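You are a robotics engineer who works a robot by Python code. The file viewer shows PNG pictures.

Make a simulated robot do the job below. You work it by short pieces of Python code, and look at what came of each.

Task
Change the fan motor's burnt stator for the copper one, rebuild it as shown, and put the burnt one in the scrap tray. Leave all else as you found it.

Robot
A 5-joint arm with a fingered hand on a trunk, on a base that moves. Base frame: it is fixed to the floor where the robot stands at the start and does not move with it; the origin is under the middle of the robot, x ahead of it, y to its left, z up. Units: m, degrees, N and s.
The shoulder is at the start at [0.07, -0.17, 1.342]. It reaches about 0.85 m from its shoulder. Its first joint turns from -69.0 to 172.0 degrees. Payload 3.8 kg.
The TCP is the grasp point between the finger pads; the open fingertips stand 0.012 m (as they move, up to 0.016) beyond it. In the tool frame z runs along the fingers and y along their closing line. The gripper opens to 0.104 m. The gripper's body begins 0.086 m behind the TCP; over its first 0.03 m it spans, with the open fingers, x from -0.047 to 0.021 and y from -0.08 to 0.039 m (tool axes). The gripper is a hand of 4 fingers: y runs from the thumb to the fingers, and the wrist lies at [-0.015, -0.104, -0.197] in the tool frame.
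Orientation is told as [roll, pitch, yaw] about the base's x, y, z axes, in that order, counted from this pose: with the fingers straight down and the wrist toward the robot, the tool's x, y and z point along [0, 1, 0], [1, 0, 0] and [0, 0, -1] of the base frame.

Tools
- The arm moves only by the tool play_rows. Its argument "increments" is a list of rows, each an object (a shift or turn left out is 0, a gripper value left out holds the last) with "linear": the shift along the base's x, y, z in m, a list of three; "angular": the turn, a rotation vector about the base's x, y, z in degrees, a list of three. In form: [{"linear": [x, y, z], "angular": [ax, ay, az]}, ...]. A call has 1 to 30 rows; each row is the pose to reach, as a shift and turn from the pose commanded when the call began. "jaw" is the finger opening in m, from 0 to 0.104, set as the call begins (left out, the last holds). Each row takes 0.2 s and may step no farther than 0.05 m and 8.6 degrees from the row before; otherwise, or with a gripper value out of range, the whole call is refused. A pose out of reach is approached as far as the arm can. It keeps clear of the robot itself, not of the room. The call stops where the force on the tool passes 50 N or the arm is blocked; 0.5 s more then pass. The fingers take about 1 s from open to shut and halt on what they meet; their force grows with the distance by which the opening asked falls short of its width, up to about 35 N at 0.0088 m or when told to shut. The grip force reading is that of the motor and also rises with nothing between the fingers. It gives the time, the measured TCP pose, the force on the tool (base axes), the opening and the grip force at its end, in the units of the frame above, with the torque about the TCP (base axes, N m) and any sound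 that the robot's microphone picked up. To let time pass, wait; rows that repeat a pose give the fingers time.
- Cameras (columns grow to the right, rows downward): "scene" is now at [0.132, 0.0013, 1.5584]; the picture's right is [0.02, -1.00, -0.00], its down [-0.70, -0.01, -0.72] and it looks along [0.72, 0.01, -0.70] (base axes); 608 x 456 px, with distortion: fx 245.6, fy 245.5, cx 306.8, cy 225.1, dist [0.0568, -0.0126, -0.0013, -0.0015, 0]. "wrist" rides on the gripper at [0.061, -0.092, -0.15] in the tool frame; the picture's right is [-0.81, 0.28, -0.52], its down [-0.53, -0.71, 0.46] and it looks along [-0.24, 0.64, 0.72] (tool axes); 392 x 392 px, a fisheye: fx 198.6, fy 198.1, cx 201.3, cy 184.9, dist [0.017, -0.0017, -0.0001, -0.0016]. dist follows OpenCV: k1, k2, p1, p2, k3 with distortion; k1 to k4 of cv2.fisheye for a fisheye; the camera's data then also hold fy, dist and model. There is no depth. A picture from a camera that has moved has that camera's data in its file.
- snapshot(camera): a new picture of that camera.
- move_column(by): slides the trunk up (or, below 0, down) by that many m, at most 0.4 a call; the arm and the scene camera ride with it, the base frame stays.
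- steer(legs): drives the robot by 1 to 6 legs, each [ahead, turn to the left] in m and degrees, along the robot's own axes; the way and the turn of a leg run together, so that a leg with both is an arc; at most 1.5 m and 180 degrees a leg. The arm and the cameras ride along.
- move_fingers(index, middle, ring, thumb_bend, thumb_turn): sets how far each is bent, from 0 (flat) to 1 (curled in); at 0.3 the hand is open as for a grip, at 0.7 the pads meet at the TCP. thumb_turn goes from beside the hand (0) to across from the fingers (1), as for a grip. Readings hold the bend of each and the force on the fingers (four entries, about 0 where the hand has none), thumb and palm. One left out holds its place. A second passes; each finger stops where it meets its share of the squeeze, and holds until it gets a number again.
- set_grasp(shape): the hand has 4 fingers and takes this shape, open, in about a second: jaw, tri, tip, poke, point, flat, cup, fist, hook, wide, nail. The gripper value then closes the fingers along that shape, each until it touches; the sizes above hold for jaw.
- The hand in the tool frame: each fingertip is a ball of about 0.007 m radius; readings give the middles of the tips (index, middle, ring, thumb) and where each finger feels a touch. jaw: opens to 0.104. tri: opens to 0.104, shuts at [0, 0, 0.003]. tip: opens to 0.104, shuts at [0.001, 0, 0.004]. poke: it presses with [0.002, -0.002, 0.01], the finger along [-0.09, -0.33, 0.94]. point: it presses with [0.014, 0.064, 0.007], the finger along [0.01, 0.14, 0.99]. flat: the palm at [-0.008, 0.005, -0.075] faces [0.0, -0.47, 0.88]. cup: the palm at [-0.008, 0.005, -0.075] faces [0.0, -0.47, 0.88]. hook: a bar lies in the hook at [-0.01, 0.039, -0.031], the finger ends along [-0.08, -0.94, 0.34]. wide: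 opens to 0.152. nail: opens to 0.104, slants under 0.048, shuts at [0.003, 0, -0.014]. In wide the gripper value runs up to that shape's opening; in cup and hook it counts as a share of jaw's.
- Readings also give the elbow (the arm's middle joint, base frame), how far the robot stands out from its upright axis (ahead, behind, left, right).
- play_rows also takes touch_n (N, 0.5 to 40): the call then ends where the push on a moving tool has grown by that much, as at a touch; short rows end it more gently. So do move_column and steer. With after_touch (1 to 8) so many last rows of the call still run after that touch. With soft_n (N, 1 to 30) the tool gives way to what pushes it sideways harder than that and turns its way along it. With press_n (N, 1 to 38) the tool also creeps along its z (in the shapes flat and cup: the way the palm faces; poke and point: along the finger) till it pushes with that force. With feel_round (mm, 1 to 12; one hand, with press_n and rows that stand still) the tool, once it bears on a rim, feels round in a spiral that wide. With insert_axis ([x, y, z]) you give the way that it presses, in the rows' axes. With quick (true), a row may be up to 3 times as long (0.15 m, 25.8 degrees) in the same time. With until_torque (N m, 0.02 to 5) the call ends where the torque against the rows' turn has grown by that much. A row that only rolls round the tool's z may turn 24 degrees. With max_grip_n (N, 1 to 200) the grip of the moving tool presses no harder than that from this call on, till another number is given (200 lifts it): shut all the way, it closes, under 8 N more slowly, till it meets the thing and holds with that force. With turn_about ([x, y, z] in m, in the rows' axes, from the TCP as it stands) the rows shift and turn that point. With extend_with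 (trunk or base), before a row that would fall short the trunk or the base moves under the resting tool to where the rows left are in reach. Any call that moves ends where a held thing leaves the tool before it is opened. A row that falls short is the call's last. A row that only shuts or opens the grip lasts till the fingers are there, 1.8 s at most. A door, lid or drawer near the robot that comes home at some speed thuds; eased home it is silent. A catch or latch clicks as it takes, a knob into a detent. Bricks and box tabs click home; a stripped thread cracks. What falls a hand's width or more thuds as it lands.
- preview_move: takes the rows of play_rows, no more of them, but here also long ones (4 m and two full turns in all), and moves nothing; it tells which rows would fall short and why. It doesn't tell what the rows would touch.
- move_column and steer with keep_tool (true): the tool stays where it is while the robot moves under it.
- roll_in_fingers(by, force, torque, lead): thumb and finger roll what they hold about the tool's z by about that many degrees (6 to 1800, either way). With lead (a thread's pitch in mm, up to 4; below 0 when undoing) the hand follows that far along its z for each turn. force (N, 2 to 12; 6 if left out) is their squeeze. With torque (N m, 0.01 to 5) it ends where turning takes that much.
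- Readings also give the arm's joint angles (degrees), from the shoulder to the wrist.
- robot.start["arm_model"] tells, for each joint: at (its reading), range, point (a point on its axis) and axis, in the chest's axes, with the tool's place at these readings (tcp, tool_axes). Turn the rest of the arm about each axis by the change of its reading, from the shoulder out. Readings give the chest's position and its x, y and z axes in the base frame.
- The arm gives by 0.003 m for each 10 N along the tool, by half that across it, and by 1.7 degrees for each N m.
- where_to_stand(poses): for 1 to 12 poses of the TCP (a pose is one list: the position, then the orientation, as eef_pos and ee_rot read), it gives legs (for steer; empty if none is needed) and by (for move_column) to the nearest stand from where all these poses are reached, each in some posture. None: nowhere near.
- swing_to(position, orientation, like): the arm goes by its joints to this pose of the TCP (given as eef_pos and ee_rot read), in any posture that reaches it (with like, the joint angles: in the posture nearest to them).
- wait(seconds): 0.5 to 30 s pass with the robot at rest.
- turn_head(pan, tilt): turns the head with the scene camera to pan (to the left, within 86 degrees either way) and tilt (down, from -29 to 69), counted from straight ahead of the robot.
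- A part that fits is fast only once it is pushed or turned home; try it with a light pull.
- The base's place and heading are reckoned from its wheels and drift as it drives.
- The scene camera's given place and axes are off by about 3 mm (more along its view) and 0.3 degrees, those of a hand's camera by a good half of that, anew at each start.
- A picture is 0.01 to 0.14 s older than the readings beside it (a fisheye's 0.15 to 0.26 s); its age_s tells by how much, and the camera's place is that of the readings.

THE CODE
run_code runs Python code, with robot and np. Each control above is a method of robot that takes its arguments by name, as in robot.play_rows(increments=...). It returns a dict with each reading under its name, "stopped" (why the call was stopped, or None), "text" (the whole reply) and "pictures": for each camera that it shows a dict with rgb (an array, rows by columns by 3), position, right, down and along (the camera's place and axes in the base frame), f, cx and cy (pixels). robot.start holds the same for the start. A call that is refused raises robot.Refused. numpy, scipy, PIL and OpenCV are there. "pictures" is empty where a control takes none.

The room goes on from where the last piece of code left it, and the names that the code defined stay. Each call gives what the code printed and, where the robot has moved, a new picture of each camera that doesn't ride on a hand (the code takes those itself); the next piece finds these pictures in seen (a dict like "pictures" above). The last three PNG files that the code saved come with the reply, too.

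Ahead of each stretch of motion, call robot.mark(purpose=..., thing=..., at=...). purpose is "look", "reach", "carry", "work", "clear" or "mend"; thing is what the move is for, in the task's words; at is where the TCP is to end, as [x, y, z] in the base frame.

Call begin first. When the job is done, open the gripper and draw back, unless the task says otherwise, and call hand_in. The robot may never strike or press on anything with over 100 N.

Request:
begin()

```text
The code runs in /workdir/runs/start0.
t: 0.0
eef_pos: [0.4008, -0.2749, 1.0057]
ee_rot: [0.0, 0.0, -0.1]
force: [0.1, 0.1, 0.2]
wrist_torque: [-0.03, -0.01, 0.02]
opening: 0.1036
grasp_force: 0.0
shape: jaw
bend: [0.3, 0.3, 0.3, 0.3, 0.97]
finger forces: [0.0, 0.0, 0.1, 0.0, 0.0, 0.0]
fingertips: [[0.0058, 0.058, 0.0028], [-0.0109, 0.0595, 0.0042], [-0.0282, 0.0595, 0.0001], [-0.001, -0.0593, 0.0019]]
joint angles: [-53.0, 128.8, 0.0, 136.5, 0.0, -46.5, 128.8]
elbow: [0.2601, -0.4345, 1.4472]
trunk travel left (down, up): [-0.794, 0.146]
robot x, y, heading: [0.0005, -0.0002, -0.3]
stands out: [0.476, 0.272, 0.309, 0.515]
chest position: [0.0001, -0.0004, 1.3422]
chest axes: [[1.0, 0.0, 0.0], [0.0, 1.0, 0.0002], [0.0, -0.0002, 1.0]]
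head pan, tilt: [1.2, 44.2]
at 0 s; pictures: scene
```

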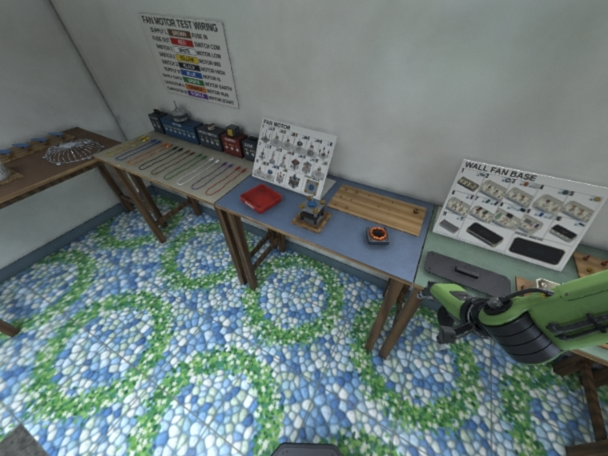

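```python
import json
from PIL import Image
s=robot.start
for k,v in s.items():
    if k not in('pictures','text'): print(k, v)
p=s['pictures']
for c in p:
    print(c,{k:v for k,v in p[c].items() if k!='rgb'})
im=Image.fromarray(p['scene']['rgb'])
im.crop((200,100,450,290)).resize((1250,950),Image.LANCZOS).save('a.png')
print([m for m in dir(robot) if not m.startswith('_')])
```

```text
stopped None
t 0.0
eef_pos [0.4008, -0.2749, 1.0057]
ee_rot [0.0, 0.0, -0.1]
force [0.1, 0.1, 0.2]
wrist_torque [-0.03, -0.01, 0.02]
opening 0.1036
grasp_force 0.0
shape jaw
bend [0.3, 0.3, 0.3, 0.3, 0.97]
finger forces [0.0, 0.0, 0.1, 0.0, 0.0, 0.0]
fingertips [[0.0058, 0.058, 0.0028], [-0.0109, 0.0595, 0.0042], [-0.0282, 0.0595, 0.0001], [-0.001, -0.0593, 0.0019]]
joint angles [-53.0, 128.8, 0.0, 136.5, 0.0, -46.5, 128.8]
elbow [0.2601, -0.4345, 1.4472]
trunk travel left (down, up) [-0.794, 0.146]
robot x, y, heading [0.0005, -0.0002, -0.3]
stands out [0.476, 0.272, 0.309, 0.515]
chest position [0.0001, -0.0004, 1.3422]
chest axes [[1.0, 0.0, 0.0], [0.0, 1.0, 0.0002], [0.0, -0.0002, 1.0]]
head pan, tilt [1.2, 44.2]
arm_model {'at': [-52.99, 128.76, 0.0, 136.47, 0.0, -46.46, 128.76], 'range': [[-66.0, 170.0], [-23.0, 147.0], [0.0, 0.0], [2.0, 144.0], [0.0, 0.0], [-115.0, 115.0], [-172.0, 172.0]], 'point': [[0.0699, -0.1001, 0.0001], [0.0699, -0.1693, 0.0001], [0.1209, -0.2487, 0.0385], [0.2575, -0.434, 0.1045], [0.2854, -0.3986, 0.0203], [0.2955, -0.2897, -0.1384], [0.3286, -0.2897, -0.1823]], 'axis': [[0.0, -1.0, 0.0002], [-0.6019, 0.0002, 0.7985], [0.0, 0.0, 0.0], [0.6226, 0.6262, 0.4692], [0.0, 0.0, 0.0], [0.6226, 0.6262, 0.4692], [0.6019, 0.0, -0.7986]], 'slides': [False, False, False, False, False, False, False], 'tcp': [0.3999, -0.2747, -0.3356], 'tool_axes': [[-0.0001, 1.0, -0.0001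], [1.0, 0.0001, 0.0], [0.0, -0.0001, -1.0]]}
scene {'position': array([1.3200e-01, 1.3000e-03, 1.5584e+00]), 'right': array([ 2.070e-02, -9.998e-01, -2.000e-04]), 'down': array([-0.6967, -0.0142, -0.7172]), 'along': array([ 0.717 ,  0.015 , -0.6969]), 'f': 245.6, 'cx': 306.8, 'cy': 225.1, 'fy': 245.5, 'dist': array([ 0.0568, -0.0126, -0.0013, -0.0015,  0.    ]), 'model': 'radial', 'age_s': 0.023}
wrist {'position': array([ 0.3084, -0.2143,  1.1573]), 'right': array([ 0.2762, -0.8108,  0.5161]), 'down': array([-0.7123, -0.5331, -0.4564]), 'along': array([ 0.6452, -0.2416, -0.7248]), 'f': 198.6, 'cx': 201.3, 'cy': 184.9, 'fy': 198.1, 'dist': array([ 0.017 , -0.0017, -0.0001, -0.0016]), 'model': 'fisheye', 'age_s': 0.244}
['Refused', 'start']
at 0 s; pictures: a.png
```

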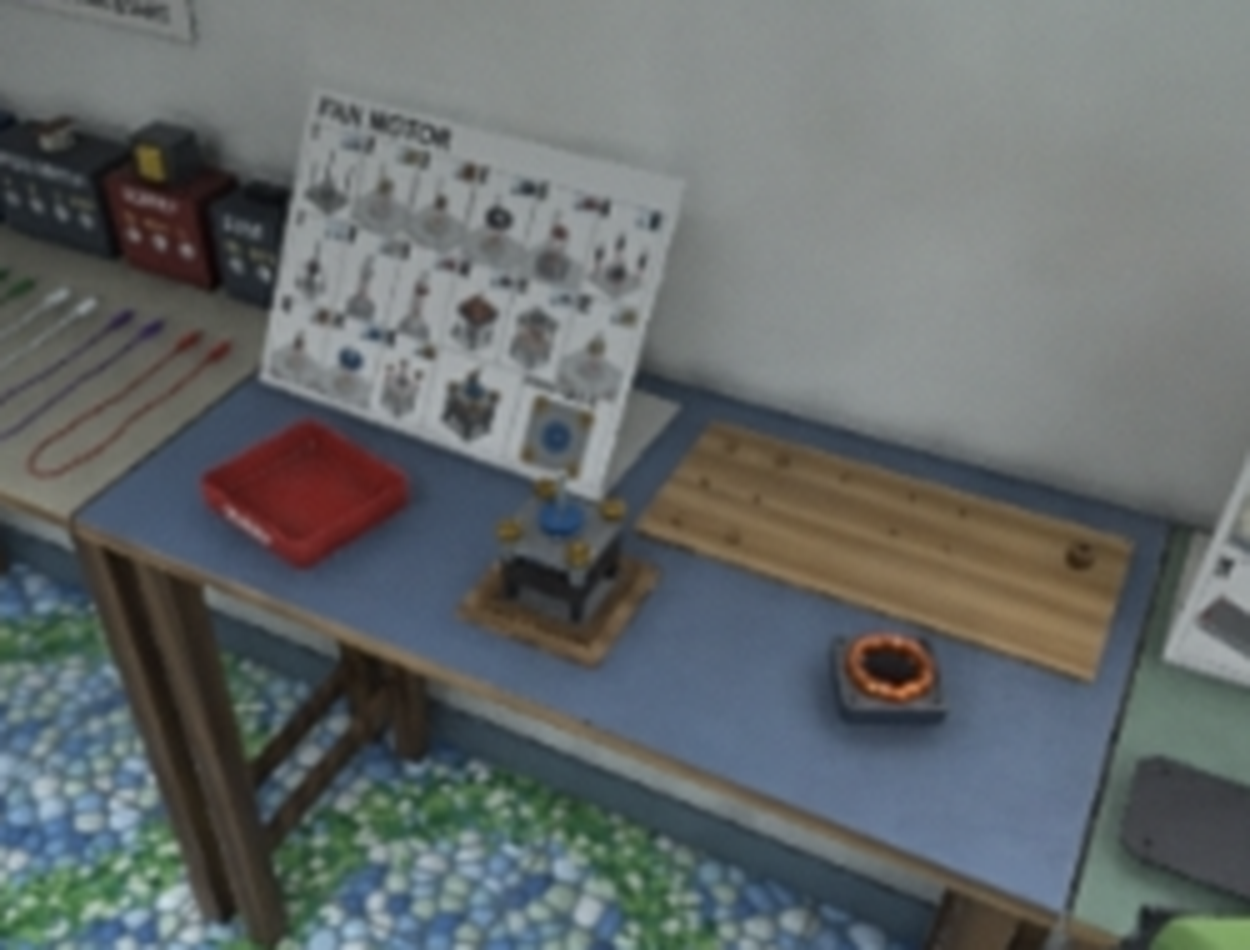

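```python
import cv2
from scipy.spatial.transform import Rotation as Rot
np.set_printoptions(precision=4,suppress=True,linewidth=150)
def Kmat(p): return np.array([[p['f'],0,p['cx']],[0,p.get('fy',p['f']),p['cy']],[0,0,1.]])
def Rc(p): return np.array([p['right'],p['down'],p['along']]).T
def ray(p,u,v):
    pt=np.array([[[u,v]]],float)
    if p.get('model')=='fisheye': n=cv2.fisheye.undistortPoints(pt,Kmat(p),np.array(p['dist'],float))[0,0]
    else: n=cv2.undistortPointsIter(pt,Kmat(p),np.array(p['dist'],float),None,None,(3,50,1e-9))[0,0]
    d=Rc(p)@np.array([n[0],n[1],1]); return d/np.linalg.norm(d)
def onz(p,u,v,z):
    d=ray(p,u,v); o=np.array(p['position']); return o+d*(z-o[2])/d[2]
def proj(p,P):
    P=np.atleast_2d(np.array(P,float)); X=(P-np.array(p['position']))@Rc(p)
    if p.get('model')=='fisheye':
        r=np.hypot(X[:,0],X[:,1]); th=np.arctan2(r,X[:,2]); k=p['dist']
        td=th*(1+k[0]*th**2+k[1]*th**4+k[2]*th**6+k[3]*th**8); s=td/np.maximum(r,1e-12)
        return np.c_[p['f']*X[:,0]*s+p['cx'],p['fy']*X[:,1]*s+p['cy']]
    x=X[:,0]/X[:,2]; y=X[:,1]/X[:,2]; k1,k2,p1,p2,k3=p['dist']; r2=x*x+y*y; g=1+k1*r2+k2*r2*r2+k3*r2**3
    return np.c_[p['f']*(x*g+2*p1*x*y+p2*(r2+2*x*x))+p['cx'],p['fy']*(y*g+p1*(r2+2*y*y)+2*p2*x*y)+p['cy']]
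def tri(obs):
    A=np.zeros((3,3));b=np.zeros(3)
    for p,u,v in obs:
        d=ray(p,u,v);M=np.eye(3)-np.outer(d,d);A+=M;b+=M@np.array(p['position'])
    X=np.linalg.solve(A,b); return X,[proj(p,X)[0]-[u,v] for p,u,v in obs]
def crop(p,box,s,name,grid=0):
    rgb=p['rgb'] if isinstance(p,dict) else p
    im=Image.fromarray(np.asarray(rgb).astype(np.uint8)).crop(box).resize((int((box[2]-box[0])*s),int((box[3]-box[1])*s)),Image.LANCZOS)
    im.save(name); return im
p0=robot.start['pictures']['scene']
crop(p0,(190,180,450,380),5,'a.png')
print(onz(p0,252,288,0),onz(p0,369,350,0),onz(p0,385,358,0))
for z in (0.7,0.75,0.8,0.85,0.9):
    print(z,[onz(p0,*q,z)[:2] for q in [(215,204),(413,284),(434,205),(312,218),(378,238),(261,199)]])
w=robot.snapshot(camera='wrist')
print(w.keys())
Image.fromarray(w['pictures']['wrist']['rgb']).resize((784,784)).save('b.png')
```

```text
[1.0798 0.4139 0.    ] [ 0.6813 -0.3558  0.    ] [ 0.6412 -0.4407  0.    ]
0.7 [array([1.1695, 0.5227]), array([ 0.6865, -0.4107]), array([ 1.1843, -0.6639]), array([ 1.0684, -0.006 ]), array([ 0.9341, -0.3196]), array([1.2199, 0.2809])]
0.75 [array([1.109 , 0.4924]), array([ 0.6542, -0.3867]), array([ 1.123 , -0.6252]), array([ 1.0138, -0.0056]), array([ 0.8874, -0.3009]), array([1.1565, 0.2646])]
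0.8 [array([1.0486, 0.462 ]), array([ 0.6219, -0.3627]), array([ 1.0617, -0.5864]), array([ 0.9593, -0.0052]), array([ 0.8407, -0.2822]), array([1.0932, 0.2483])]
0.85 [array([0.9882, 0.4316]), array([ 0.5896, -0.3387]), array([ 1.0004, -0.5477]), array([ 0.9047, -0.0047]), array([ 0.794 , -0.2635]), array([1.0298, 0.232 ])]
0.9 [array([0.9278, 0.4012]), array([ 0.5573, -0.3147]), array([ 0.9391, -0.5089]), array([ 0.8502, -0.0043]), array([ 0.7472, -0.2448]), array([0.9664, 0.2158])]
dict_keys(['stopped', 'text', 'taken', 'pictures'])
at 0 s; pictures: a.png, b.png
```

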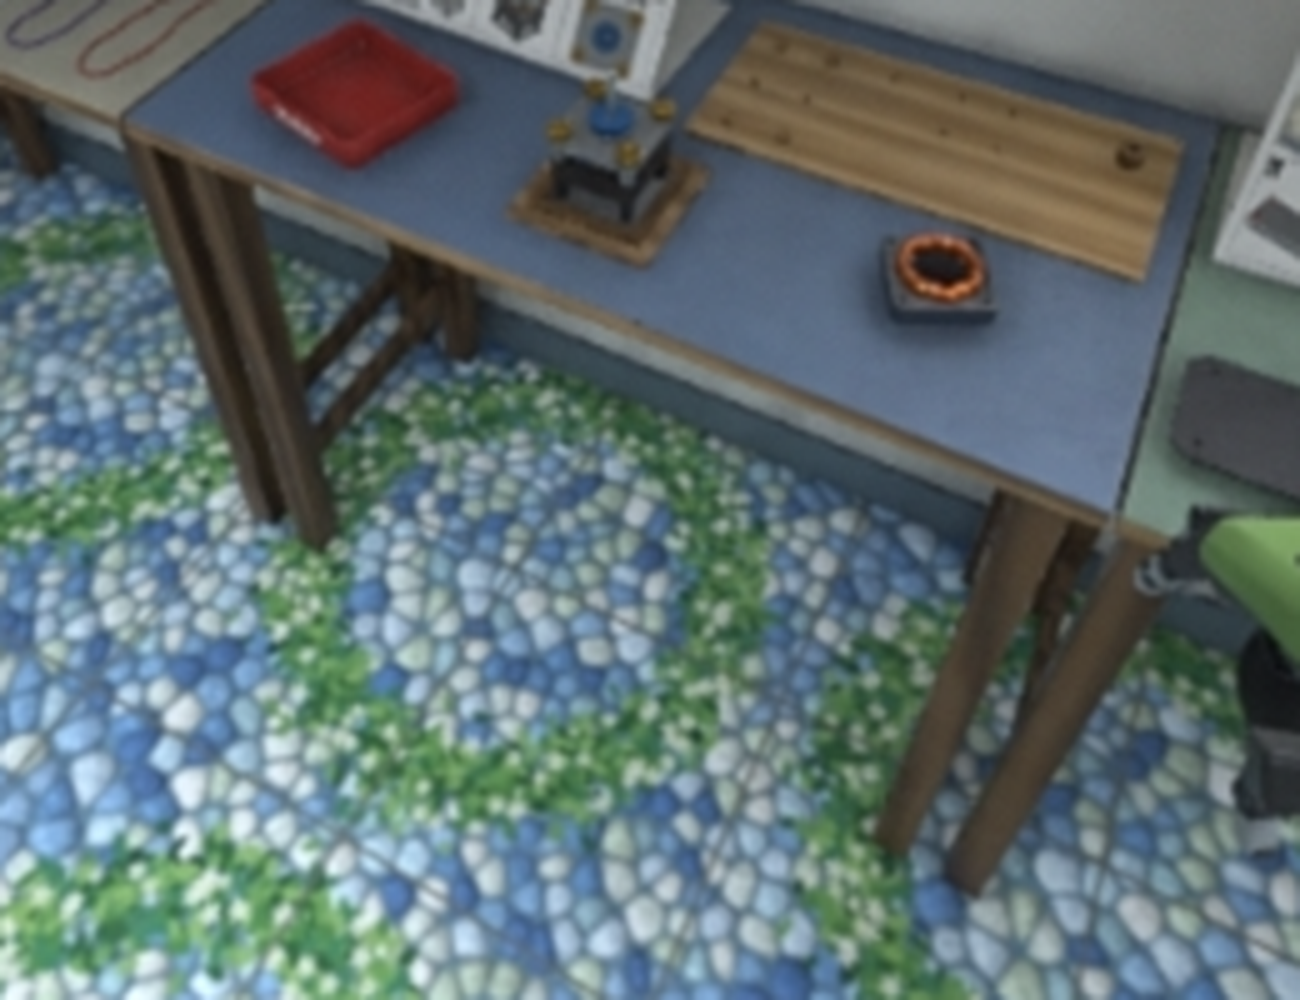

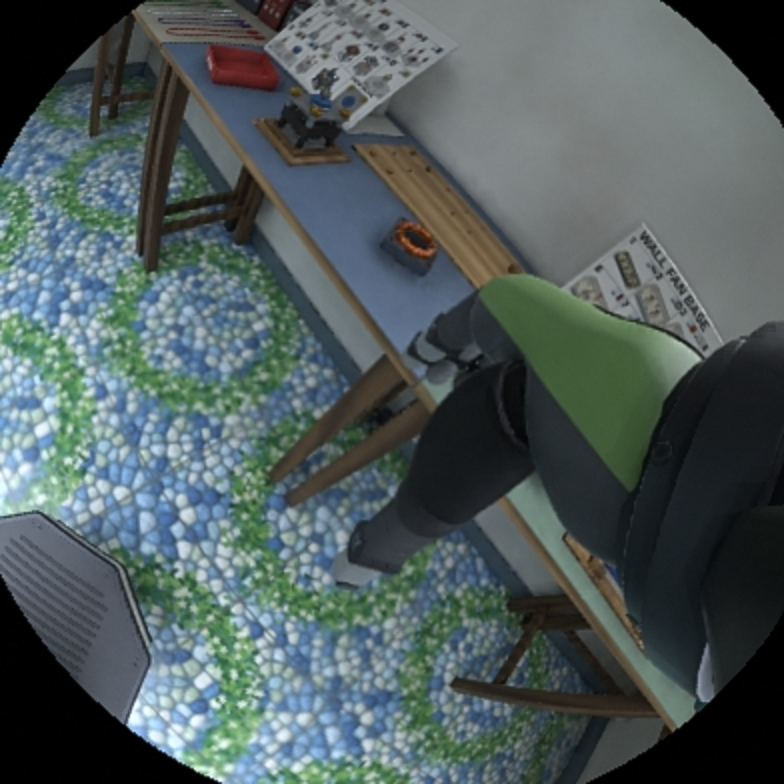

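```python
w0=w['pictures']['wrist']
for nm,a,b in [('LF',(214.8,204.2),(161,44)),('RF',(412.6,283.2),(401,355)),('stator',(378,233),(415,238)),('cap',(312,203.5),(321,101))]:
    print(nm,tri([(p0,*a),(w0,b[0]/2-.25,b[1]/2-.25)]))
```

```text
LF (array([1.0311, 0.4571, 0.8094]), [array([-0.365 ,  0.6443]), array([ 0.6737, -0.3459])])
RF (array([ 0.5357, -0.2928,  0.9263]), [array([-2.3912,  2.0943]), array([ 5.3502, -1.0479])])
stator (array([ 0.8187, -0.2644,  0.8487]), [array([-1.0086,  0.6924]), array([ 1.6046, -0.0535])])
cap (array([ 0.9417, -0.0017,  0.8963]), [array([-0.5034,  0.5642]), array([ 0.932, -0.206])])
at 0 s; pictures: none, as the robot has not moved
```

```python
def pv(rows):
    try:
        r=robot.preview_move(increments=rows); return r['text']
    except robot.Refused as e: return 'REF '+str(e)
for rows in ([{'linear':[0.1,0,0]}],[{'linear':[0.2,0,0]}],[{'linear':[0,0.2,0]}],[{'linear':[0,0,-0.15]}],[{'linear':[0,0,0.15]}],[{'linear':[0,0,0],'angular':[0,0,30]}],[{'linear':[0,0,0],'angular':[0,0,-30]}],[{'linear':[0,0,0],'angular':[0,0,90]}],[{'linear':[0,0,0],'angular':[0,-30,0]}]):
    print(rows,pv(rows))
print(onz(p0,307,443,0.2),onz(p0,307,443,0.3))
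```

```text
[{'linear': [0.1, 0, 0]}] would fall short: row 1 (row 1: the arm can't take that pose from this posture; short by 0.063 m and 1.0 degrees; no clear posture reaches the last pose from here; it does with the base 0.1 m ahead and 0.0 to the left; with extend_with the robot looks for a place from which the rows are in reach)
fingertips at the last pose, as now bent (base frame): [[0.558, -0.269, 1.003], [0.559, -0.286, 1.002], [0.559, -0.303, 1.006], [0.441, -0.275, 1.004]]
[{'linear': [0.2, 0, 0]}] would fall short: row 1 (row 1: the arm can't take that pose from this posture; short by 0.163 m and 1.0 degrees; no clear posture reaches the last pose from here; it does with the base 0.2 m ahead and 0.0 to the left; it does with the tool turned by [-15.0, 0.0, 0.0] degrees about the base axes; with extend_with the robot looks for a place from which the rows are in reach)
fingertips at the last pose, as now bent (base frame): [[0.658, -0.269, 1.003], [0.659, -0.286, 1.002], [0.659, -0.303, 1.006], [0.541, -0.275, 1.004]]
[{'linear': [0, 0.2, 0]}] would fall short: row 1 (row 1: the arm can't take that pose from this posture; short by 0.196 m and 0.0 degrees; no clear posture reaches the last pose from here; with extend_with the robot looks for a place from which the rows are in reach)
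fingertips at the last pose, as now bent (base frame): [[0.458, -0.069, 1.003], [0.459, -0.086, 1.002], [0.459, -0.103, 1.006], [0.341, -0.075, 1.004]]
[{'linear': [0, 0, -0.15]}] would fall short: row 1 (row 1: the arm can't take that pose from this posture; short by 0.148 m and 0.0 degrees; the last pose is in reach with the trunk moved by -0.15 m; with extend_with the robot looks for a place from which the rows are in reach)
fingertips at the last pose, as now bent (base frame): [[0.458, -0.269, 0.853], [0.459, -0.286, 0.852], [0.459, -0.303, 0.856], [0.341, -0.275, 0.854]]
[{'linear': [0, 0, 0.15]}] would fall short: row 1 (row 1: the arm can't take that pose from this posture; short by 0.149 m and 0.0 degrees; no clear posture reaches the last pose from here; with extend_with the robot looks for a place from which the rows are in reach)
fingertips at the last pose, as now bent (base frame): [[0.458, -0.269, 1.153], [0.459, -0.286, 1.152], [0.459, -0.303, 1.156], [0.341, -0.275, 1.154]]
[{'linear': [0, 0, 0], 'angular': [0, 0, 30]}] would fall short: row 1 (row 1: the arm can't take that pose from this posture; short by 0.002 m and 8.0 degrees; no clear posture reaches the last pose from here; it does with the tool turned by [13.0, 8.0, 0.0] degrees about the base axes; with extend_with the robot looks for a place from which the rows are in reach)
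fingertips at the last pose, as now bent (base frame): [[0.447, -0.241, 1.003], [0.457, -0.255, 1.002], [0.465, -0.27, 1.006], [0.349, -0.304, 1.004]]
[{'linear': [0, 0, 0], 'angular': [0, 0, -30]}] would fall short: row 1 (row 1: the arm can't take that pose from this posture; short by 0.002 m and 26.0 degrees; the last pose is in reach with the trunk moved by 0.05 m; with extend_with the robot looks for a place from which the rows are in reach)
fingertips at the last pose, as now bent (base frame): [[0.453, -0.299, 1.003], [0.446, -0.314, 1.002], [0.437, -0.329, 1.006], [0.349, -0.245, 1.004]]
[{'linear': [0, 0, 0], 'angular': [0, 0, 90]}] would fall short: row 1 (row 1: the arm can't take that pose from this posture; short by 0.003 m and 64.0 degrees; no clear posture reaches the last pose from here; with extend_with the robot looks for a place from which the rows are in reach)
fingertips at the last pose, as now bent (base frame): [[0.394, -0.217, 1.003], [0.411, -0.216, 1.002], [0.428, -0.216, 1.006], [0.4, -0.334, 1.004]]
[{'linear': [0, 0, 0], 'angular': [0, -30, 0]}] would fall short: row 1 (row 1: the arm can't take that pose from this posture; short by 0.001 m and 29.0 degrees; no clear posture reaches the last pose from here; it does with the tool turned by [0.0, 30.0, 0.0] degrees about the base axes; with extend_with the robot looks for a place from which the rows are in reach)
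fingertips at the last pose, as now bent (base frame): [[0.452, -0.269, 1.033], [0.453, -0.286, 1.032], [0.451, -0.303, 1.036], [0.35, -0.275, 0.975]]
[0.2537 0.0023 0.2   ] [0.2447 0.0022 0.3   ]
at 0 s; pictures: scene
```

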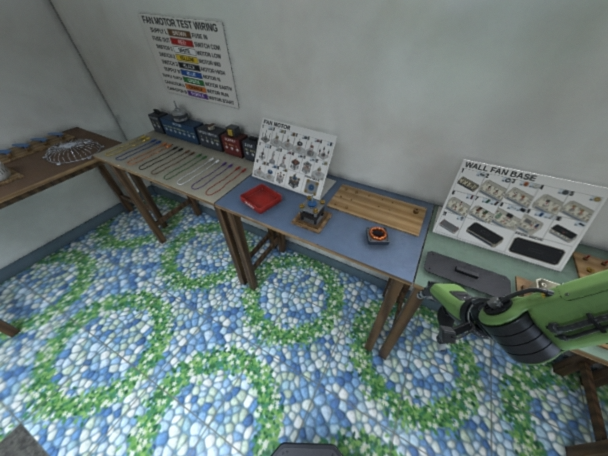

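```python
from scipy.optimize import least_squares
am=robot.start['arm_model']
Q0=np.array(am['at']);PT=np.array(am['point']);AX=np.array(am['axis']);RG=np.array(am['range'])
ACT=[0,1,3,5,6]
def rotm(a,t):
    x,y,z=a;K=np.array([[0,-z,y],[z,0,-x],[-y,x,0]]);return np.eye(3)+np.sin(t)*K+(1-np.cos(t))*K@K
AXn={i:AX[i]/np.linalg.norm(AX[i]) for i in ACT}
TA=np.array(am['tool_axes']).T; TCP0=np.array(am['tcp'])
def fk(q,full=False):
    R=np.eye(3);t=np.zeros(3);pts=[]
    for k,i in enumerate(ACT):
        pts.append(R@PT[i]+t)
        Ri=rotm(AXn[i],np.radians(q[k]-Q0[i])); ti=PT[i]-Ri@PT[i]
        t=R@ti+t;R=R@Ri
    if full: return R@TCP0+t,R@TA,pts
    return R@TCP0+t,R@TA
R0=np.array([[0,1,0],[1,0,0],[0,0,-1.]]).T
def Rrpy(rpy): return Rot.from_euler('xyz',rpy,degrees=True).as_matrix()@R0
def rpyR(R): return Rot.from_matrix(R@R0.T).as_euler('xyz',degrees=True)
LO=RG[ACT,0];HI=RG[ACT,1]
q0=Q0[ACT]
print(fk(q0), rpyR(fk(q0)[1]))
# sample all finger-down poses
rng=np.random.default_rng(0)
S=[]
import time;t0=time.time()
for n in range(6000):
    q=rng.uniform(LO,HI)
    def f(x):
        qq=np.r_[q[:3],x];return fk(qq)[1][:,2]-[0,0,-1]
    r=least_squares(f,q[3:],bounds=(LO[3:],HI[3:]),max_nfev=25)
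    if r.cost<1e-8:
        qq=np.r_[q[:3],r.x];P,R=fk(qq);S.append(np.r_[qq,P,rpyR(R)[2]])
    if time.time()-t0>40:break
S=np.array(S);print(n,len(S))
import matplotlib
```

```text
(array([ 0.3999, -0.2747, -0.3356]), array([[-0.0001,  1.    ,  0.    ],
       [ 1.    ,  0.0001, -0.0001],
       [-0.0001,  0.    , -1.    ]])) [-0.0057  0.      0.0057]
2465 738
Traceback (most recent call last):
  File "code5", line 37, in <module>
    import matplotlib
ModuleNotFoundError: No module named 'matplotlib'
at 0 s; pictures: none, as the robot has not moved
```

```python
def ik_xyR(xy,R,qi):
    def f(q):
        P,Rr=fk(q);return np.r_[(P[:2]-xy)*3,Rot.from_matrix(Rr@R.T).as_rotvec()]
    r=least_squares(f,np.clip(qi,LO+.01,HI-.01),bounds=(LO,HI),max_nfev=60,x_scale=50)
    return r.x,np.sqrt(2*r.cost)
def ik_pz(P,zdir,qi):
    def f(q):
        Pp,Rr=fk(q);return np.r_[(Pp-P)*3,Rr[:,2]-zdir]
    r=least_squares(f,np.clip(qi,LO+.01,HI-.01),bounds=(LO,HI),max_nfev=60,x_scale=50)
    return r.x,np.sqrt(2*r.cost)
print(S.min(0),S.max(0))
t0=time.time()
for z in (-0.25,-0.35,-0.45,-0.55):
    print('z',z,' cols y:',np.arange(0.2,-0.71,-0.1).round(1))
    for x in np.arange(0.7,0.19,-0.1):
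        row=[]
        for y in np.arange(0.2,-0.71,-0.1):
            P=np.array([x,y,z]);d=np.linalg.norm(S[:,5:8]-P,axis=1);res=set()
            for i in np.argsort(d)[:3]:
                if d[i]>0.2: continue
                q,e=ik_pz(P,[0,0,-1],S[i,:5])
                if e<1e-3: res.add(int(round(rpyR(fk(q)[1])[2])))
            row.append('/'.join(map(str,sorted(res))) or '.')
        print('%.1f'%x,' '.join('%8s'%r for r in row))
print(time.time()-t0)
```

```text
[ -65.9552  -22.9623    2.0353 -114.8377 -171.1588   -0.5145   -0.8989   -0.8199 -178.8535] [169.7503 146.956  143.8389 114.7448 171.7025   0.7904   0.1192   0.3366 169.9636]
z -0.25  cols y: [ 0.2  0.1  0.  -0.1 -0.2 -0.3 -0.4 -0.5 -0.6 -0.7]
0.7        .       33       22        8       -7      -22      -34      -41        .        .
0.6        .        .       30       11       -9      -29    -47/3   -61/-4      -21        .
0.5        .        .        .        .        .       34       51       39   -95/12  -89/-23
0.4        .        .        .        .       49        .        .        .       55   -127/8
0.3        .        .        .        .        .        .        .        .        .       32
0.2        .        .        .        .        .        .        .        .        .       48
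z -0.35  cols y: [ 0.2  0.1  0.  -0.1 -0.2 -0.3 -0.4 -0.5 -0.6 -0.7]
0.7        .       33       22        8       -7      -21      -34      -39        .        .
0.6        .        .       29       10       -9      -27      -45      -59      -65        .
0.5        .        .       36       13      -11      -34   -59/-4   -83/-6  -94/-22      -87
0.4        .        .        .       15      -12   -42/58        .       61       24 -128/-21
0.3        .        .        .        .        .        .        .        .       69       12
0.2        .        .        .        .        .        .        .        .        .       29
z -0.45  cols y: [ 0.2  0.1  0.  -0.1 -0.2 -0.3 -0.4 -0.5 -0.6 -0.7]
0.7        .        .       20        7       -6      -19      -30        .        .        .
0.6        .       40       25        9       -8      -24      -40      -53        .        .
0.5        .        .       30       10       -9      -28      -49      -71      -84        .
0.4        .        .        .       11       -9      -31      -61        .     -145     -115
0.3        .        .        .        9       -7      -25   -28/66       47       13        .
0.2        .        .        .        .        2        .      -77        .       42       -4
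z -0.55  cols y: [ 0.2  0.1  0.  -0.1 -0.2 -0.3 -0.4 -0.5 -0.6 -0.7]
0.7        .        .        .        .        .        .        .        .        .        .
0.6        .       35       22        8       -6      -21      -34        .        .        .
0.5        .        .       24        8       -7      -23      -40      -57      -67        .
0.4        .        .   25/166        8       -7      -23 -162/-42      -69      -97        .
0.3        .        .        .        6       -5      -17      -33        .        .     -125
0.2        .        .        .        1       -1        0  -126/10    -77/8  -56/-15        .
12.241002559661865
at 0 s; pictures: none, as the robot has not moved
```

```python
H=0.81
M=np.array([0.945,-0.003]);th=np.radians(-27.3);nn=np.array([np.cos(th),np.sin(th)]);ll=np.array([-np.sin(th),np.cos(th)])
def tf(P): return np.array([(P[:2]-M)@nn,(P[:2]-M)@ll])
for nm,q,z in [('ring',(416,211),H+.02),('wb',(327.5,206),H),('wb',(343,184.5),H),('wb',(426.5,208),H),('wb',(418.5,236),H),('stator',(378,233),H+.035),('tray',(261.5,198),H+.02),('bd',(252,176),H),('bd',(320,199),H),('RF',(412.6,283.2),H),('LF',(214.8,204.2),H),('RB',(433.5,204.5),H),('base',(291.5,221.5),H),('base',(319,233),H),('base',(332,215),H)]:
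    print(nm,tf(onz(p0,*q,z)))
for P in [(0.45,-0.15,-0.35),(0.45,-0.15,-0.45),(0.5,-0.05,-0.4),(0.55,0,-0.4),(0.5,-0.15,-0.3),(0.6,-0.15,-0.35),(0.6,-0.35,-0.4),(0.7,-0.4,-0.35),(0.75,-0.3,-0.35),(0.77,-0.2,-0.35),(0.5,-0.4,-0.4)]:
    P=np.array(P);d=np.linalg.norm(S[:,5:8]-P,axis=1)
    for i in np.argsort(d)[:2]:
        q,e=ik_pz(P,[0,0,-1],S[i,:5]);print(P,q.round(0),round(e,4),rpyR(fk(q)[1]).round(0),fk(q,1)[2][2].round(2))
```

```text
ring [ 0.2468 -0.3983]
wb [ 0.1137 -0.0259]
wb [ 0.312  -0.0229]
wb [ 0.3179 -0.4371]
wb [ 0.1158 -0.4396]
stator [ 0.0171 -0.2922]
tray [-0.0055  0.2676]
bd [0.148 0.445]
bd [0.1448 0.0291]
RF [-0.1274 -0.4647]
LF [-0.1307  0.4495]
RB [ 0.3596 -0.4611]
base [-0.0598  0.069 ]
base [-0.0652 -0.0699]
base [ 0.0654 -0.0712]
[ 0.45 -0.15 -0.35] [  5.  -1. 131. -99.  -1.] 0.0 [ 0. -0.  1.] [ 0.13 -0.16 -0.34]
[ 0.45 -0.15 -0.35] [  5.  -1. 131. -99.  -1.] 0.0 [ 0. -0.  1.] [ 0.13 -0.16 -0.34]
[ 0.45 -0.15 -0.45] [ -4.  -1. 118. -77.  -1.] 0.0 [ 0. -0.  1.] [ 0.07 -0.17 -0.34]
[ 0.45 -0.15 -0.45] [ -4.  -1. 118. -77.  -1.] 0.0 [ 0. -0.  1.] [ 0.07 -0.17 -0.34]
[ 0.5  -0.05 -0.4 ] [  9. -15. 112. -87. -24.] 0.0 [ 0. -0. 22.] [ 0.15 -0.08 -0.32]
[ 0.5  -0.05 -0.4 ] [  9. -15. 112. -87. -24.] 0.0 [-0. -0. 22.] [ 0.15 -0.08 -0.32]
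[ 0.55  0.   -0.4 ] [ 18. -18.  97. -83. -30.] 0.0 [-0. -0. 30.] [ 0.2  -0.06 -0.3 ]
[ 0.55  0.   -0.4 ] [ 18. -18.  97. -83. -30.] 0.0 [ 0. -0. 30.] [ 0.2  -0.06 -0.3 ]
[ 0.5  -0.15 -0.3 ] [  18.   -1.  125. -107.   -1.] 0.0 [ 0. -0.  1.] [ 0.2  -0.17 -0.31]
[ 0.5  -0.15 -0.3 ] [  18.   -1.  125. -107.   -1.] 0.0 [ 0. -0.  1.] [ 0.2  -0.17 -0.31]
[ 0.6  -0.15 -0.35] [ 26.  -1.  99. -88.  -1.] 0.0 [ 0. -0.  1.] [ 0.25 -0.17 -0.29]
[ 0.6  -0.15 -0.35] [ 26.  -1.  99. -88.  -1.] 0.0 [-0. -0.  1.] [ 0.25 -0.17 -0.29]
[ 0.6  -0.35 -0.4 ] [ 25.  20.  86. -79.  31.] 0.0 [  0.  -0. -34.] [ 0.23 -0.29 -0.28]
[ 0.6  -0.35 -0.4 ] [ 25.  20.  86. -79.  31.] 0.0 [  0.  -0. -34.] [ 0.23 -0.29 -0.28]
[ 0.7  -0.4  -0.35] [ 49.  20.  52. -68.  22.] 0.0 [ -0.  -0. -34.] [ 0.33 -0.29 -0.19]
[ 0.7  -0.4  -0.35] [ 49.  20.  52. -68.  22.] 0.0 [  0.  -0. -34.] [ 0.33 -0.29 -0.19]
[ 0.75 -0.3  -0.35] [ 57.  11.  40. -60.  10.] 0.0 [ -0.  -0. -18.] [ 0.36 -0.24 -0.16]
[ 0.75 -0.3  -0.35] [ 57.  11.  40. -60.  10.] 0.0 [ -0.  -0. -18.] [ 0.36 -0.24 -0.16]
[ 0.77 -0.2  -0.35] [ 61.   3.  32. -56.   3.] 0.0 [ 0. -0. -5.] [ 0.38 -0.19 -0.14]
[ 0.77 -0.2  -0.35] [ 61.   3.  32. -56.   3.] 0.0 [ 0. -0. -5.] [ 0.38 -0.19 -0.14]
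[ 0.5 -0.4 -0.4] [ 11.  30. 102. -91.  55.] 0.0 [ -0.  -0. -55.] [ 0.15 -0.34 -0.28]
[ 0.5 -0.4 -0.4] [ 11.  30. 102. -91.  55.] 0.0 [  0.  -0. -55.] [ 0.15 -0.34 -0.28]
at 0 s; pictures: none, as the robot has not moved
```

```python
def simlegs(pose,legs):
    x,y,h=pose;h=np.radians(h)
    for a,t in legs:
        t=np.radians(t)
        if abs(t)<1e-9: x+=a*np.cos(h);y+=a*np.sin(h)
        else: r=a/t;x+=r*(np.sin(h+t)-np.sin(h));y-=r*(np.cos(h+t)-np.cos(h));h+=t
    return np.array([x,y,np.degrees(h)])
B=M-0.44*nn+0.155*ll
f=lambda v: simlegs((0.0005,-0.0002,-0.3),[[v[0],72],[v[1],-72-27.0]])[:2]-B
v=least_squares(f,[0.2,0.5]).x;legs=[[float(v[0]),72],[float(v[1]),-99.0]];print(B,legs)
robot.mark(purpose='reach',thing='fan motor',at=[float(x) for x in (*(B+0.4*nn-0.275*ll),1.006)])
r=robot.steer(legs=legs);print(r['text'])
```

```text
[0.6251 0.3365] [[0.3470008984916362, 72], [0.44297053183152724, -99.0]]
t: 8.1
eef_pos: [0.8535, -0.0745, 1.005]
ee_rot: [0.0, 0.1, -27.1]
force: [0.5, -0.3, 0.1]
wrist_torque: [0.02, 0.01, 0.01]
opening: 0.1036
grasp_force: 0.0
shape: jaw
bend: [0.3, 0.3, 0.3, 0.3, 0.97]
finger forces: [0.1, 0.0, 0.0, 0.1, 0.0, 0.1]
fingertips: [[0.0058, 0.058, 0.0028], [-0.0109, 0.0595, 0.0042], [-0.0282, 0.0595, 0.0001], [-0.001, -0.0593, 0.0019]]
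joint angles: [-53.0, 128.6, 0.0, 136.5, 0.0, -46.5, 128.6]
elbow: [0.6563, -0.15, 1.4486]
trunk travel left (down, up): [-0.794, 0.146]
robot x, y, heading: [0.6239, 0.3517, -26.8]
stands out: [0.476, 0.272, 0.309, 0.515]
chest position: [0.6223, 0.3531, 1.3431]
chest axes: [[0.89, -0.4559, -0.0002], [0.4559, 0.89, 0.0003], [0.0, -0.0004, 1.0]]
head pan, tilt: [1.2, 44.2]
cut short: leg 1, 2
at 8 s; pictures: scene
```

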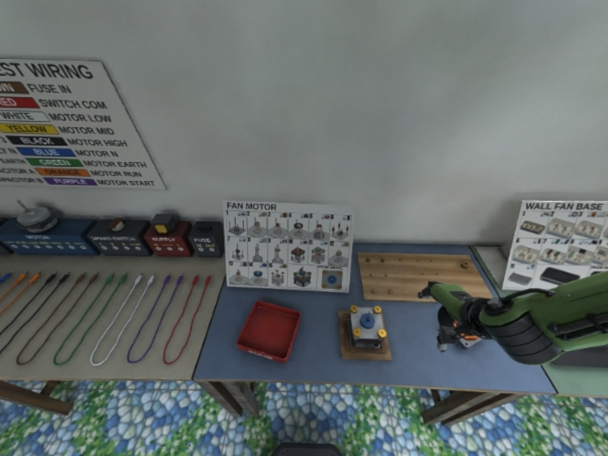

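```python
p1=seen['scene']
def stack(cam,n=6):
    ps=[robot.snapshot(camera=cam)['pictures'][cam] for _ in range(n)]
    p=dict(ps[-1]);p['rgb']=np.mean([q['rgb'].astype(float) for q in ps],0);return p
p1=stack('scene',8);w1=stack('wrist',4)
crop(p1,(215,192,365,300),8,'a.png')
crop(p1,(320,240,520,380),6,'b.png')
crop(w1,(0,0,392,392),2.5,'c.png')
```

```text
at 8 s; pictures: a.png, b.png, c.png
```

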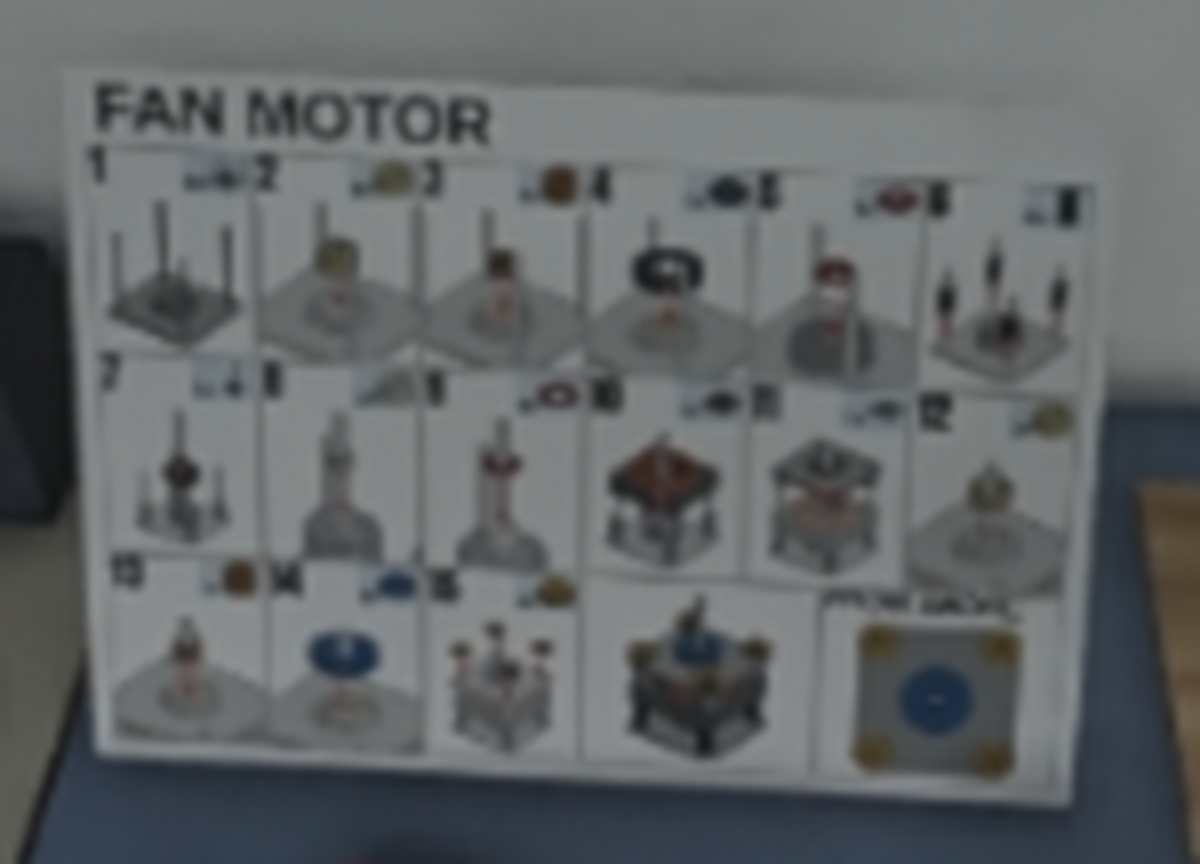

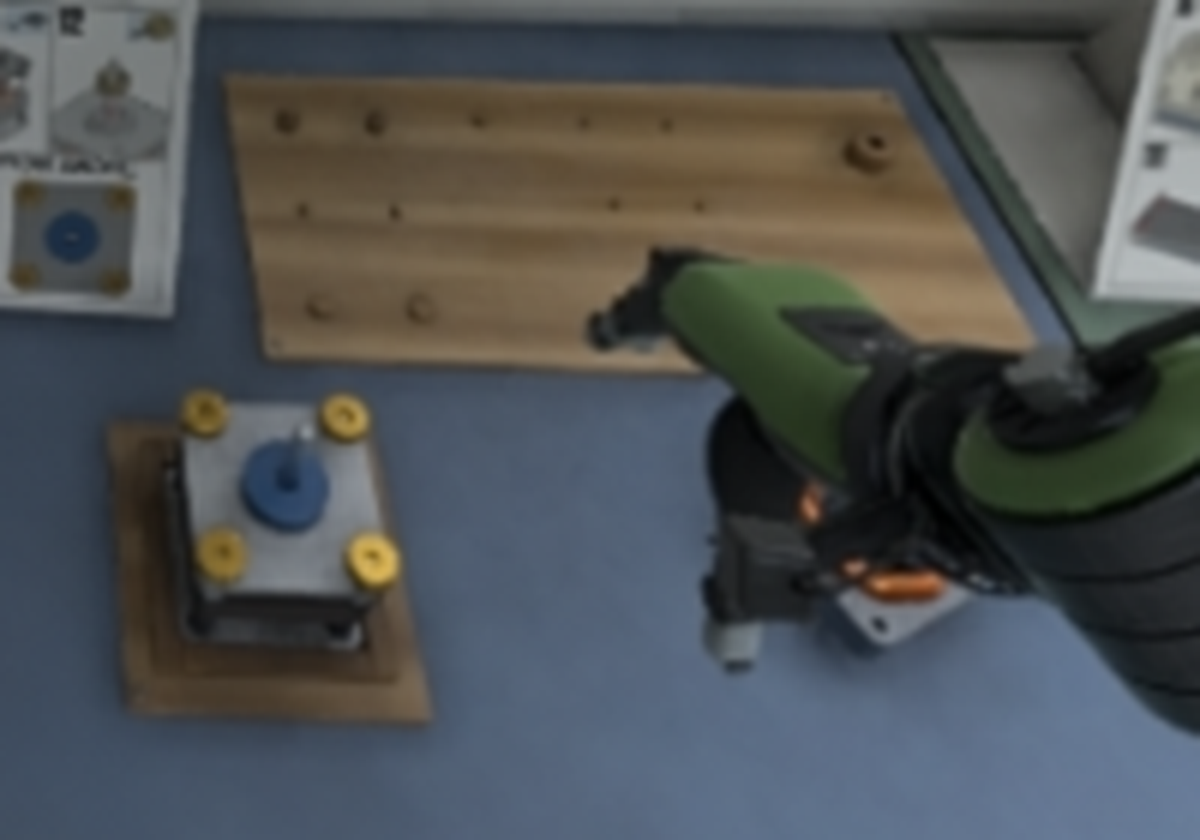

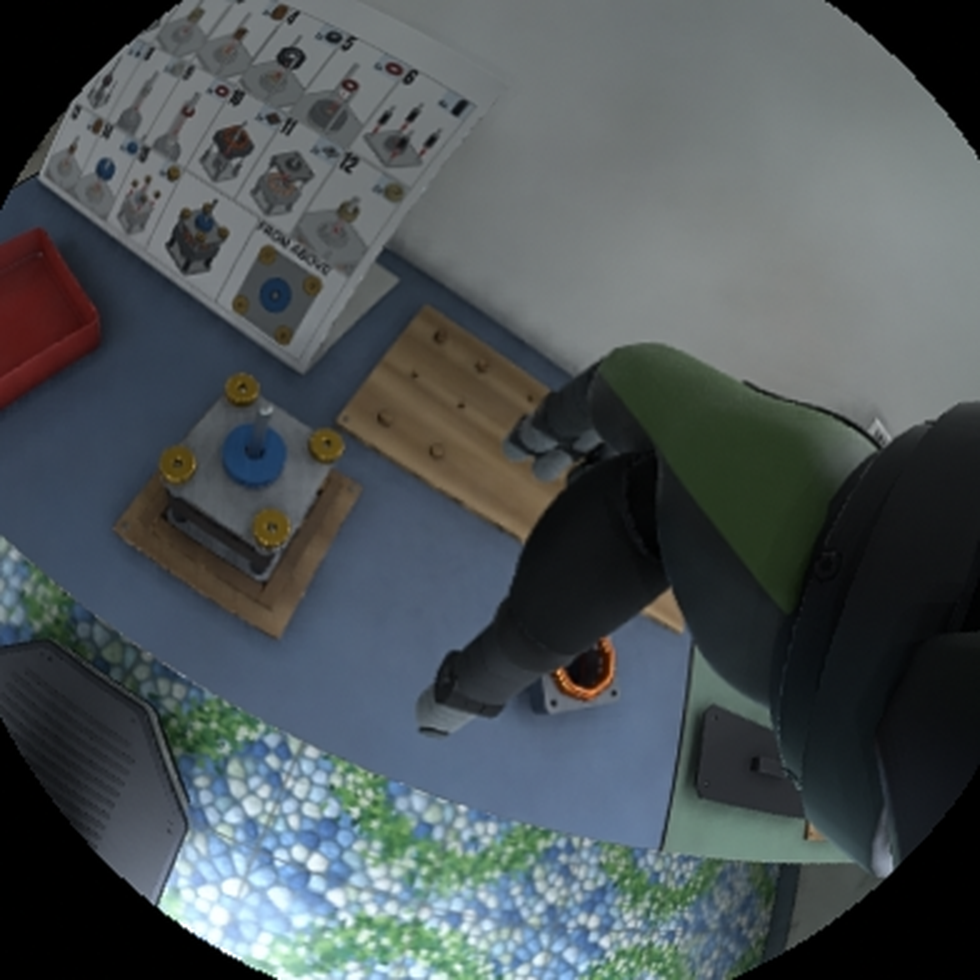

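```python
last=r
CW=np.array(r['chest position']);CW[2]=0
hW=np.arctan2(r['chest axes'][0][1],r['chest axes'][0][0]);print(np.degrees(hW),r['chest axes'])
```

```text
-27.123666686056488 [[0.89, -0.4559, -0.0002], [0.4559, 0.89, 0.0003], [0.0, -0.0004, 1.0]]
at 8 s; pictures: none, as the robot has not moved
```

```python
RW=rotm([0,0,1],hW)
def W2B(P): return RW@np.array(P,float)+CW
def B2W(P): return RW.T@(np.array(P,float)-CW)
def camW(p):
    q=dict(p);q['position']=B2W(p['position'])
    for k in('right','down','along'): q[k]=RW.T@np.array(p[k])
    return q
P1=camW(p1);W1=camW(w1)
sb=lambda u,v:(320+u/6-.5,240+v/6-.5)
sa=lambda u,v:(215+u/8-.5,192+v/8-.5)
sc=lambda u,v:(u/2.5-.5,v/2.5-.5)
for nm,a,b in [('nutFL',sb(205,411),sc(242,388)),('nutFR',sb(344,416),sc(327,444)),('nutNL',sb(221,554),sc(178,463)),('nutNR',sb(373,559),sc(271,527)),('shaft',sb(304,431),sc(266,410)),('cap',sb(286,483),sc(254,452)),
  ('baseNL',sb(127,711),sc(113,528)),('baseNR',sb(432,720),sc(279,637)),('wbNL',sb(265,357),sc(338,420)),('wbFL',sb(224,75),sc(427,305)),('bdBR',sa(1070,805),sc(302,373)),('bdBL',sa(97,755),sc(40,180)),('bdTR',sa(1125,105),sc(503,85)),
  ('peg1',sb(321,305),sc(384,416)),('peg2',sb(420,307),sc(437,450)),('peg3',sb(287,119),sc(440,335)),('peg4',sb(375,120),sc(483,365))]:
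    X,e=tri([(P1,*a),(W1,*b)]);print(nm,X,np.round(e,1).ravel())
```

```text
nutFL [ 0.4764 -0.1254  0.8934] [-0.   0.4  0.4 -0.4]
nutFR [ 0.4755 -0.1908  0.8944] [-0.1  0.3  0.3 -0.3]
nutNL [ 0.4112 -0.125   0.8916] [ 0.  0. -0. -0.]
nutNR [ 0.4087 -0.1905  0.8964] [ 0.   0.1  0.1 -0.1]
shaft [ 0.4441 -0.1588  0.9397] [-0.1  0.4  0.6 -0.6]
cap [ 0.4419 -0.158   0.896 ] [-0.   0.1  0.1 -0.1]
baseNL [ 0.3745 -0.0878  0.8077] [-0.1 -0.3 -0.2  0.5]
baseNR [ 0.3737 -0.2264  0.8125] [-0.3 -0.5 -0.   0.8]
wbNL [ 0.5539 -0.1788  0.81  ] [ 0.1 -0.2 -0.2  0.2]
wbFL [ 0.7535 -0.1805  0.809 ] [-0.3  0.3  0.6 -0.2]
bdBR [ 0.5747 -0.1292  0.8126] [-0.1  0.3  0.4 -0.3]
bdBL [0.5994 0.2919 0.801 ] [-0.   0.1  0.1 -0.1]
bdTR [ 0.7317 -0.1338  1.064 ] [-1.2  0.9  2.3 -0.1]
peg1 [ 0.5779 -0.2108  0.8214] [-0.2  0.4  0.7 -0.4]
peg2 [ 0.5792 -0.2659  0.82  ] [-0.3  0.4  0.7 -0.3]
peg3 [ 0.709  -0.2122  0.8207] [-0.4  0.4  0.7 -0.2]
peg4 [ 0.7132 -0.2681  0.8162] [-0.4  0.4  0.8 -0.1]
at 8 s; pictures: none, as the robot has not moved
```

```python
H=0.805
BL=onz(P1,*sa(97,755),H+.003);BR=onz(P1,*sa(1070,805),H+.003);print(BL,BR)
ex=(BR-BL);Wd=np.linalg.norm(ex);ex/=Wd
def bd(v):
    up=np.cross([0,0,1],ex);up=up*np.sin(v[0])+np.array([0,0,1])*np.cos(v[0]);return up
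def f(v):
    up=bd(v);return np.r_[proj(P1,BL+up*v[1])[0]-sa(60,68),proj(P1,BR+up*v[1])[0]-sa(1125,105),proj(W1,BR+up*v[1])[0]-sc(503,85)]
rr=least_squares(f,[0.4,0.28]);print(rr.x,rr.fun,Wd);bup=bd(rr.x);Hd=rr.x[1];bn=np.cross(ex,bup);print(bn,BL+bup*Hd)
# wrist camera in tool frame
Rt=Rrpy(r['ee_rot']);CT=Rt.T@(w1['position']-np.array(r['eef_pos']));RT=Rt.T@Rc(w1);print(CT,RT)
def camAt(P,R):
    q=dict(W1);q['position']=P+R@CT;M_=R@RT;q['right'],q['down'],q['along']=M_.T;return q
mask=np.zeros((392,392),np.uint8)
cv2.fillPoly(mask,[(np.array([(500,445),(545,400),(625,340),(720,365),(880,430),(980,390),(980,980),(780,860),(680,600),(560,665),(500,720),(415,735),(430,660),(500,590),(530,500)])/2.5).astype(np.int32)],1)
yy,xx=np.mgrid[:392,:392];mask[np.hypot(xx-201,yy-185)>215]=1;mask[:3]=1;mask[-3:]=1;mask[:,:3]=1;mask[:,-3:]=1
DT=cv2.distanceTransform(1-mask,cv2.DIST_L2,5)-cv2.distanceTransform(mask,cv2.DIST_L2,5)
CH=np.array([0,0,1.343])
hp=np.array([[x,y,z] for x in(-.047,.024) for y in(-.068,.074) for z in(.011,-.06,-.129)]+[CT+[.02,0,0],CT+[0,0,.02]])
pan=[BL+ex*Wd*a+bup*Hd*b for a,b in [(.04,.03),(.04,.3),(.5,.03),(.5,.6),(.98,.03),(.98,.6),(.5,.3)]];pan=np.array(pan)
def cost(q):
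    P,R=fk(q);P=P+CH;c=camAt(P,R);uv=proj(c,pan)
    ui=np.clip(uv,0,391).astype(int);vis=DT[ui[:,1],ui[:,0]]-np.abs(uv-np.clip(uv,0,391)).sum(1)
    pts=P+hp@R.T;cl=min(((pts-BL)@bn).min(),pts[:,2].min()-0.84,(np.maximum(np.hypot(pts[:,0]-.443,pts[:,1]+.158)-.06,pts[:,2]-.94)).min())
    d=pan-c['position'];dist=np.linalg.norm(d,axis=1);cs=np.abs(d@bn)/dist
    return (dist/np.sqrt(cs))[[0,2,3,4,5,6,6]].mean()+0.01*np.maximum(0,3-vis).sum()+10*max(0,.04-cl)
from scipy.optimize import differential_evolution
de=differential_evolution(cost,[(-30,90),(-21,40),(20,140),(-110,60),(-120,120)],seed=1,maxiter=80,popsize=15,polish=False)
ql=de.x;P,R=fk(ql);print(de.fun,ql,P+CH,rpyR(R),camAt(P+CH,R)['position'],proj(camAt(P+CH,R),pan))
qs=np.array(r['joint angles'])[ACT]
for t in np.linspace(0,1,11):
    P,R=fk(qs+(ql-qs)*t);pts=P+CH+hp@R.T;print(round(t,1),P+CH,pts[:,2].min().round(3),((pts-BL)@bn).min().round(3))
```

```text
[0.5956 0.2892 0.808 ] [ 0.5787 -0.1305  0.808 ]
[0.5279 0.2969] [ 0.2935  0.8803 -0.2024  1.5218  3.1066  0.5087] 0.4200348845708004
[-0.8632  0.0348  0.5037] [0.745  0.2832 1.0645]
[ 0.0612 -0.0928 -0.1504] [[-0.8111 -0.5316 -0.2441]
 [ 0.2725 -0.7127  0.6464]
 [-0.5176  0.4577  0.7229]]
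0.3274853688279169 [  3.5381 -20.9501 105.9051 -35.9127 -77.941 ] [ 0.6018 -0.0607  1.003 ] [-56.5085 -15.7306  50.8903] [ 0.4164 -0.0363  1.0086] [[ 85.687    8.5908]
 [129.4605  15.3174]
 [ 47.6666 102.3917]
 [169.8834 116.8116]
 [ 37.6011 268.6768]
 [169.1018 263.6881]
 [106.3825 107.293 ]]
0.0 [ 0.3995 -0.2749  1.0072] 0.996 0.179
0.1 [ 0.4175 -0.3172  1.0148] 0.994 0.17
0.2 [ 0.427  -0.3533  1.0141] 0.986 0.164
0.3 [ 0.4317 -0.3785  1.0039] 0.97 0.157
0.4 [ 0.4362 -0.3884  0.9854] 0.948 0.144
0.5 [ 0.4449 -0.3798  0.9621] 0.923 0.126
0.6 [ 0.4616 -0.3508  0.9397] 0.899 0.103
0.7 [ 0.4878 -0.3017  0.9252] 0.884 0.077
0.8 [ 0.5228 -0.2341  0.9265] 0.885 0.053
0.9 [ 0.5629 -0.152   0.9506] 0.908 0.039
1.0 [ 0.6018 -0.0607  1.003 ] 0.959 0.04
at 8 s; pictures: none, as the robot has not moved
```

```python
def rect(p,O,e1,e2,w,h,res,name=None):
    a,b=np.meshgrid(np.arange(int(w/res))*res,np.arange(int(h/res))*res)
    Pp=O+a[...,None]*e1+b[...,None]*e2;uv=proj(p,Pp.reshape(-1,3)).reshape(*a.shape,2).astype(np.float32)
    im=np.clip(cv2.remap(np.asarray(p['rgb'],np.float32),uv[...,0],uv[...,1],cv2.INTER_LANCZOS4),0,255)
    if name: Image.fromarray(im.astype(np.uint8)).save(name)
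    return im
im=rect(W1,BL+bup*Hd,ex,-bup,Wd,Hd,0.00033)
Image.fromarray(np.clip(im*1.8,0,255).astype(np.uint8)).save('a.png')
for Pt in [(0.52,-0.03,1.0),(0.53,-0.03,1.04),(0.55,-0.02,1.04)]:
    ql,e=ik_pz(np.array(Pt)-CH,[0,0,-1],[9,-15,112,-87,-24]);print(Pt,ql,e,rpyR(fk(ql)[1]))
    for t in np.linspace(0,1,9):
        P,R=fk(qs+(ql-qs)*t);pts=P+CH+hp@R.T;print(round(t,1),P+CH,pts[:,2].min().round(3),((pts-BL)@bn).min().round(3))
```

```text
(0.52, -0.03, 1.0) [ 17.6457 -17.1375 111.9194 -96.6312 -27.7818] 5.406396691782377e-09 [ 0.     -0.     28.1448]
0.0 [ 0.3995 -0.2749  1.0072] 0.996 0.179
0.1 [ 0.4367 -0.3448  1.0355] 1.007 0.165
0.2 [ 0.4448 -0.4058  1.0449] 1.007 0.163
0.4 [ 0.4367 -0.4406  1.0286] 0.989 0.16
0.5 [ 0.4294 -0.4356  0.9917] 0.956 0.144
0.6 [ 0.4362 -0.385   0.9507] 0.924 0.115
0.8 [ 0.4604 -0.2921  0.9274] 0.911 0.083
0.9 [ 0.4938 -0.1685  0.9408] 0.922 0.064
1.0 [ 0.52 -0.03  1.  ] 0.989 0.07
(0.53, -0.03, 1.04) [  23.4286  -17.1288  112.6013 -103.0243  -26.6524] 8.573821598955988e-09 [ 0.     -0.     28.8145]
0.0 [ 0.3995 -0.2749  1.0072] 0.996 0.179
0.1 [ 0.4409 -0.347   1.041 ] 1.012 0.165
0.2 [ 0.4508 -0.4102  1.0558] 1.016 0.164
0.4 [ 0.4436 -0.4462  1.0431] 1.001 0.162
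0.5 [ 0.4381 -0.4409  1.0087] 0.971 0.146
0.6 [ 0.448  -0.3884  0.9708] 0.943 0.115
0.8 [ 0.4751 -0.2931  0.9529] 0.937 0.083
0.9 [ 0.5087 -0.1679  0.9736] 0.956 0.068
1.0 [ 0.53 -0.03  1.04] 1.029 0.081
(0.55, -0.02, 1.04) [  26.2297  -17.4305  107.362  -100.6682  -26.4896] 2.172105539434395e-08 [ 0.     -0.     29.5882]
0.0 [ 0.3995 -0.2749  1.0072] 0.996 0.179
0.1 [ 0.445  -0.3507  1.0429] 1.013 0.162
0.2 [ 0.4566 -0.4182  1.0589] 1.019 0.161
0.4 [ 0.4502 -0.4575  1.0453] 1.003 0.158
0.5 [ 0.4461 -0.4531  1.008 ] 0.97 0.139
0.6 [ 0.4591 -0.3985  0.967 ] 0.939 0.104
0.8 [ 0.4905 -0.2983  0.9475] 0.932 0.066
0.9 [ 0.5278 -0.166   0.9696] 0.952 0.05
1.0 [ 0.55 -0.02  1.04] 1.029 0.064
at 8 s; pictures: a.png
```

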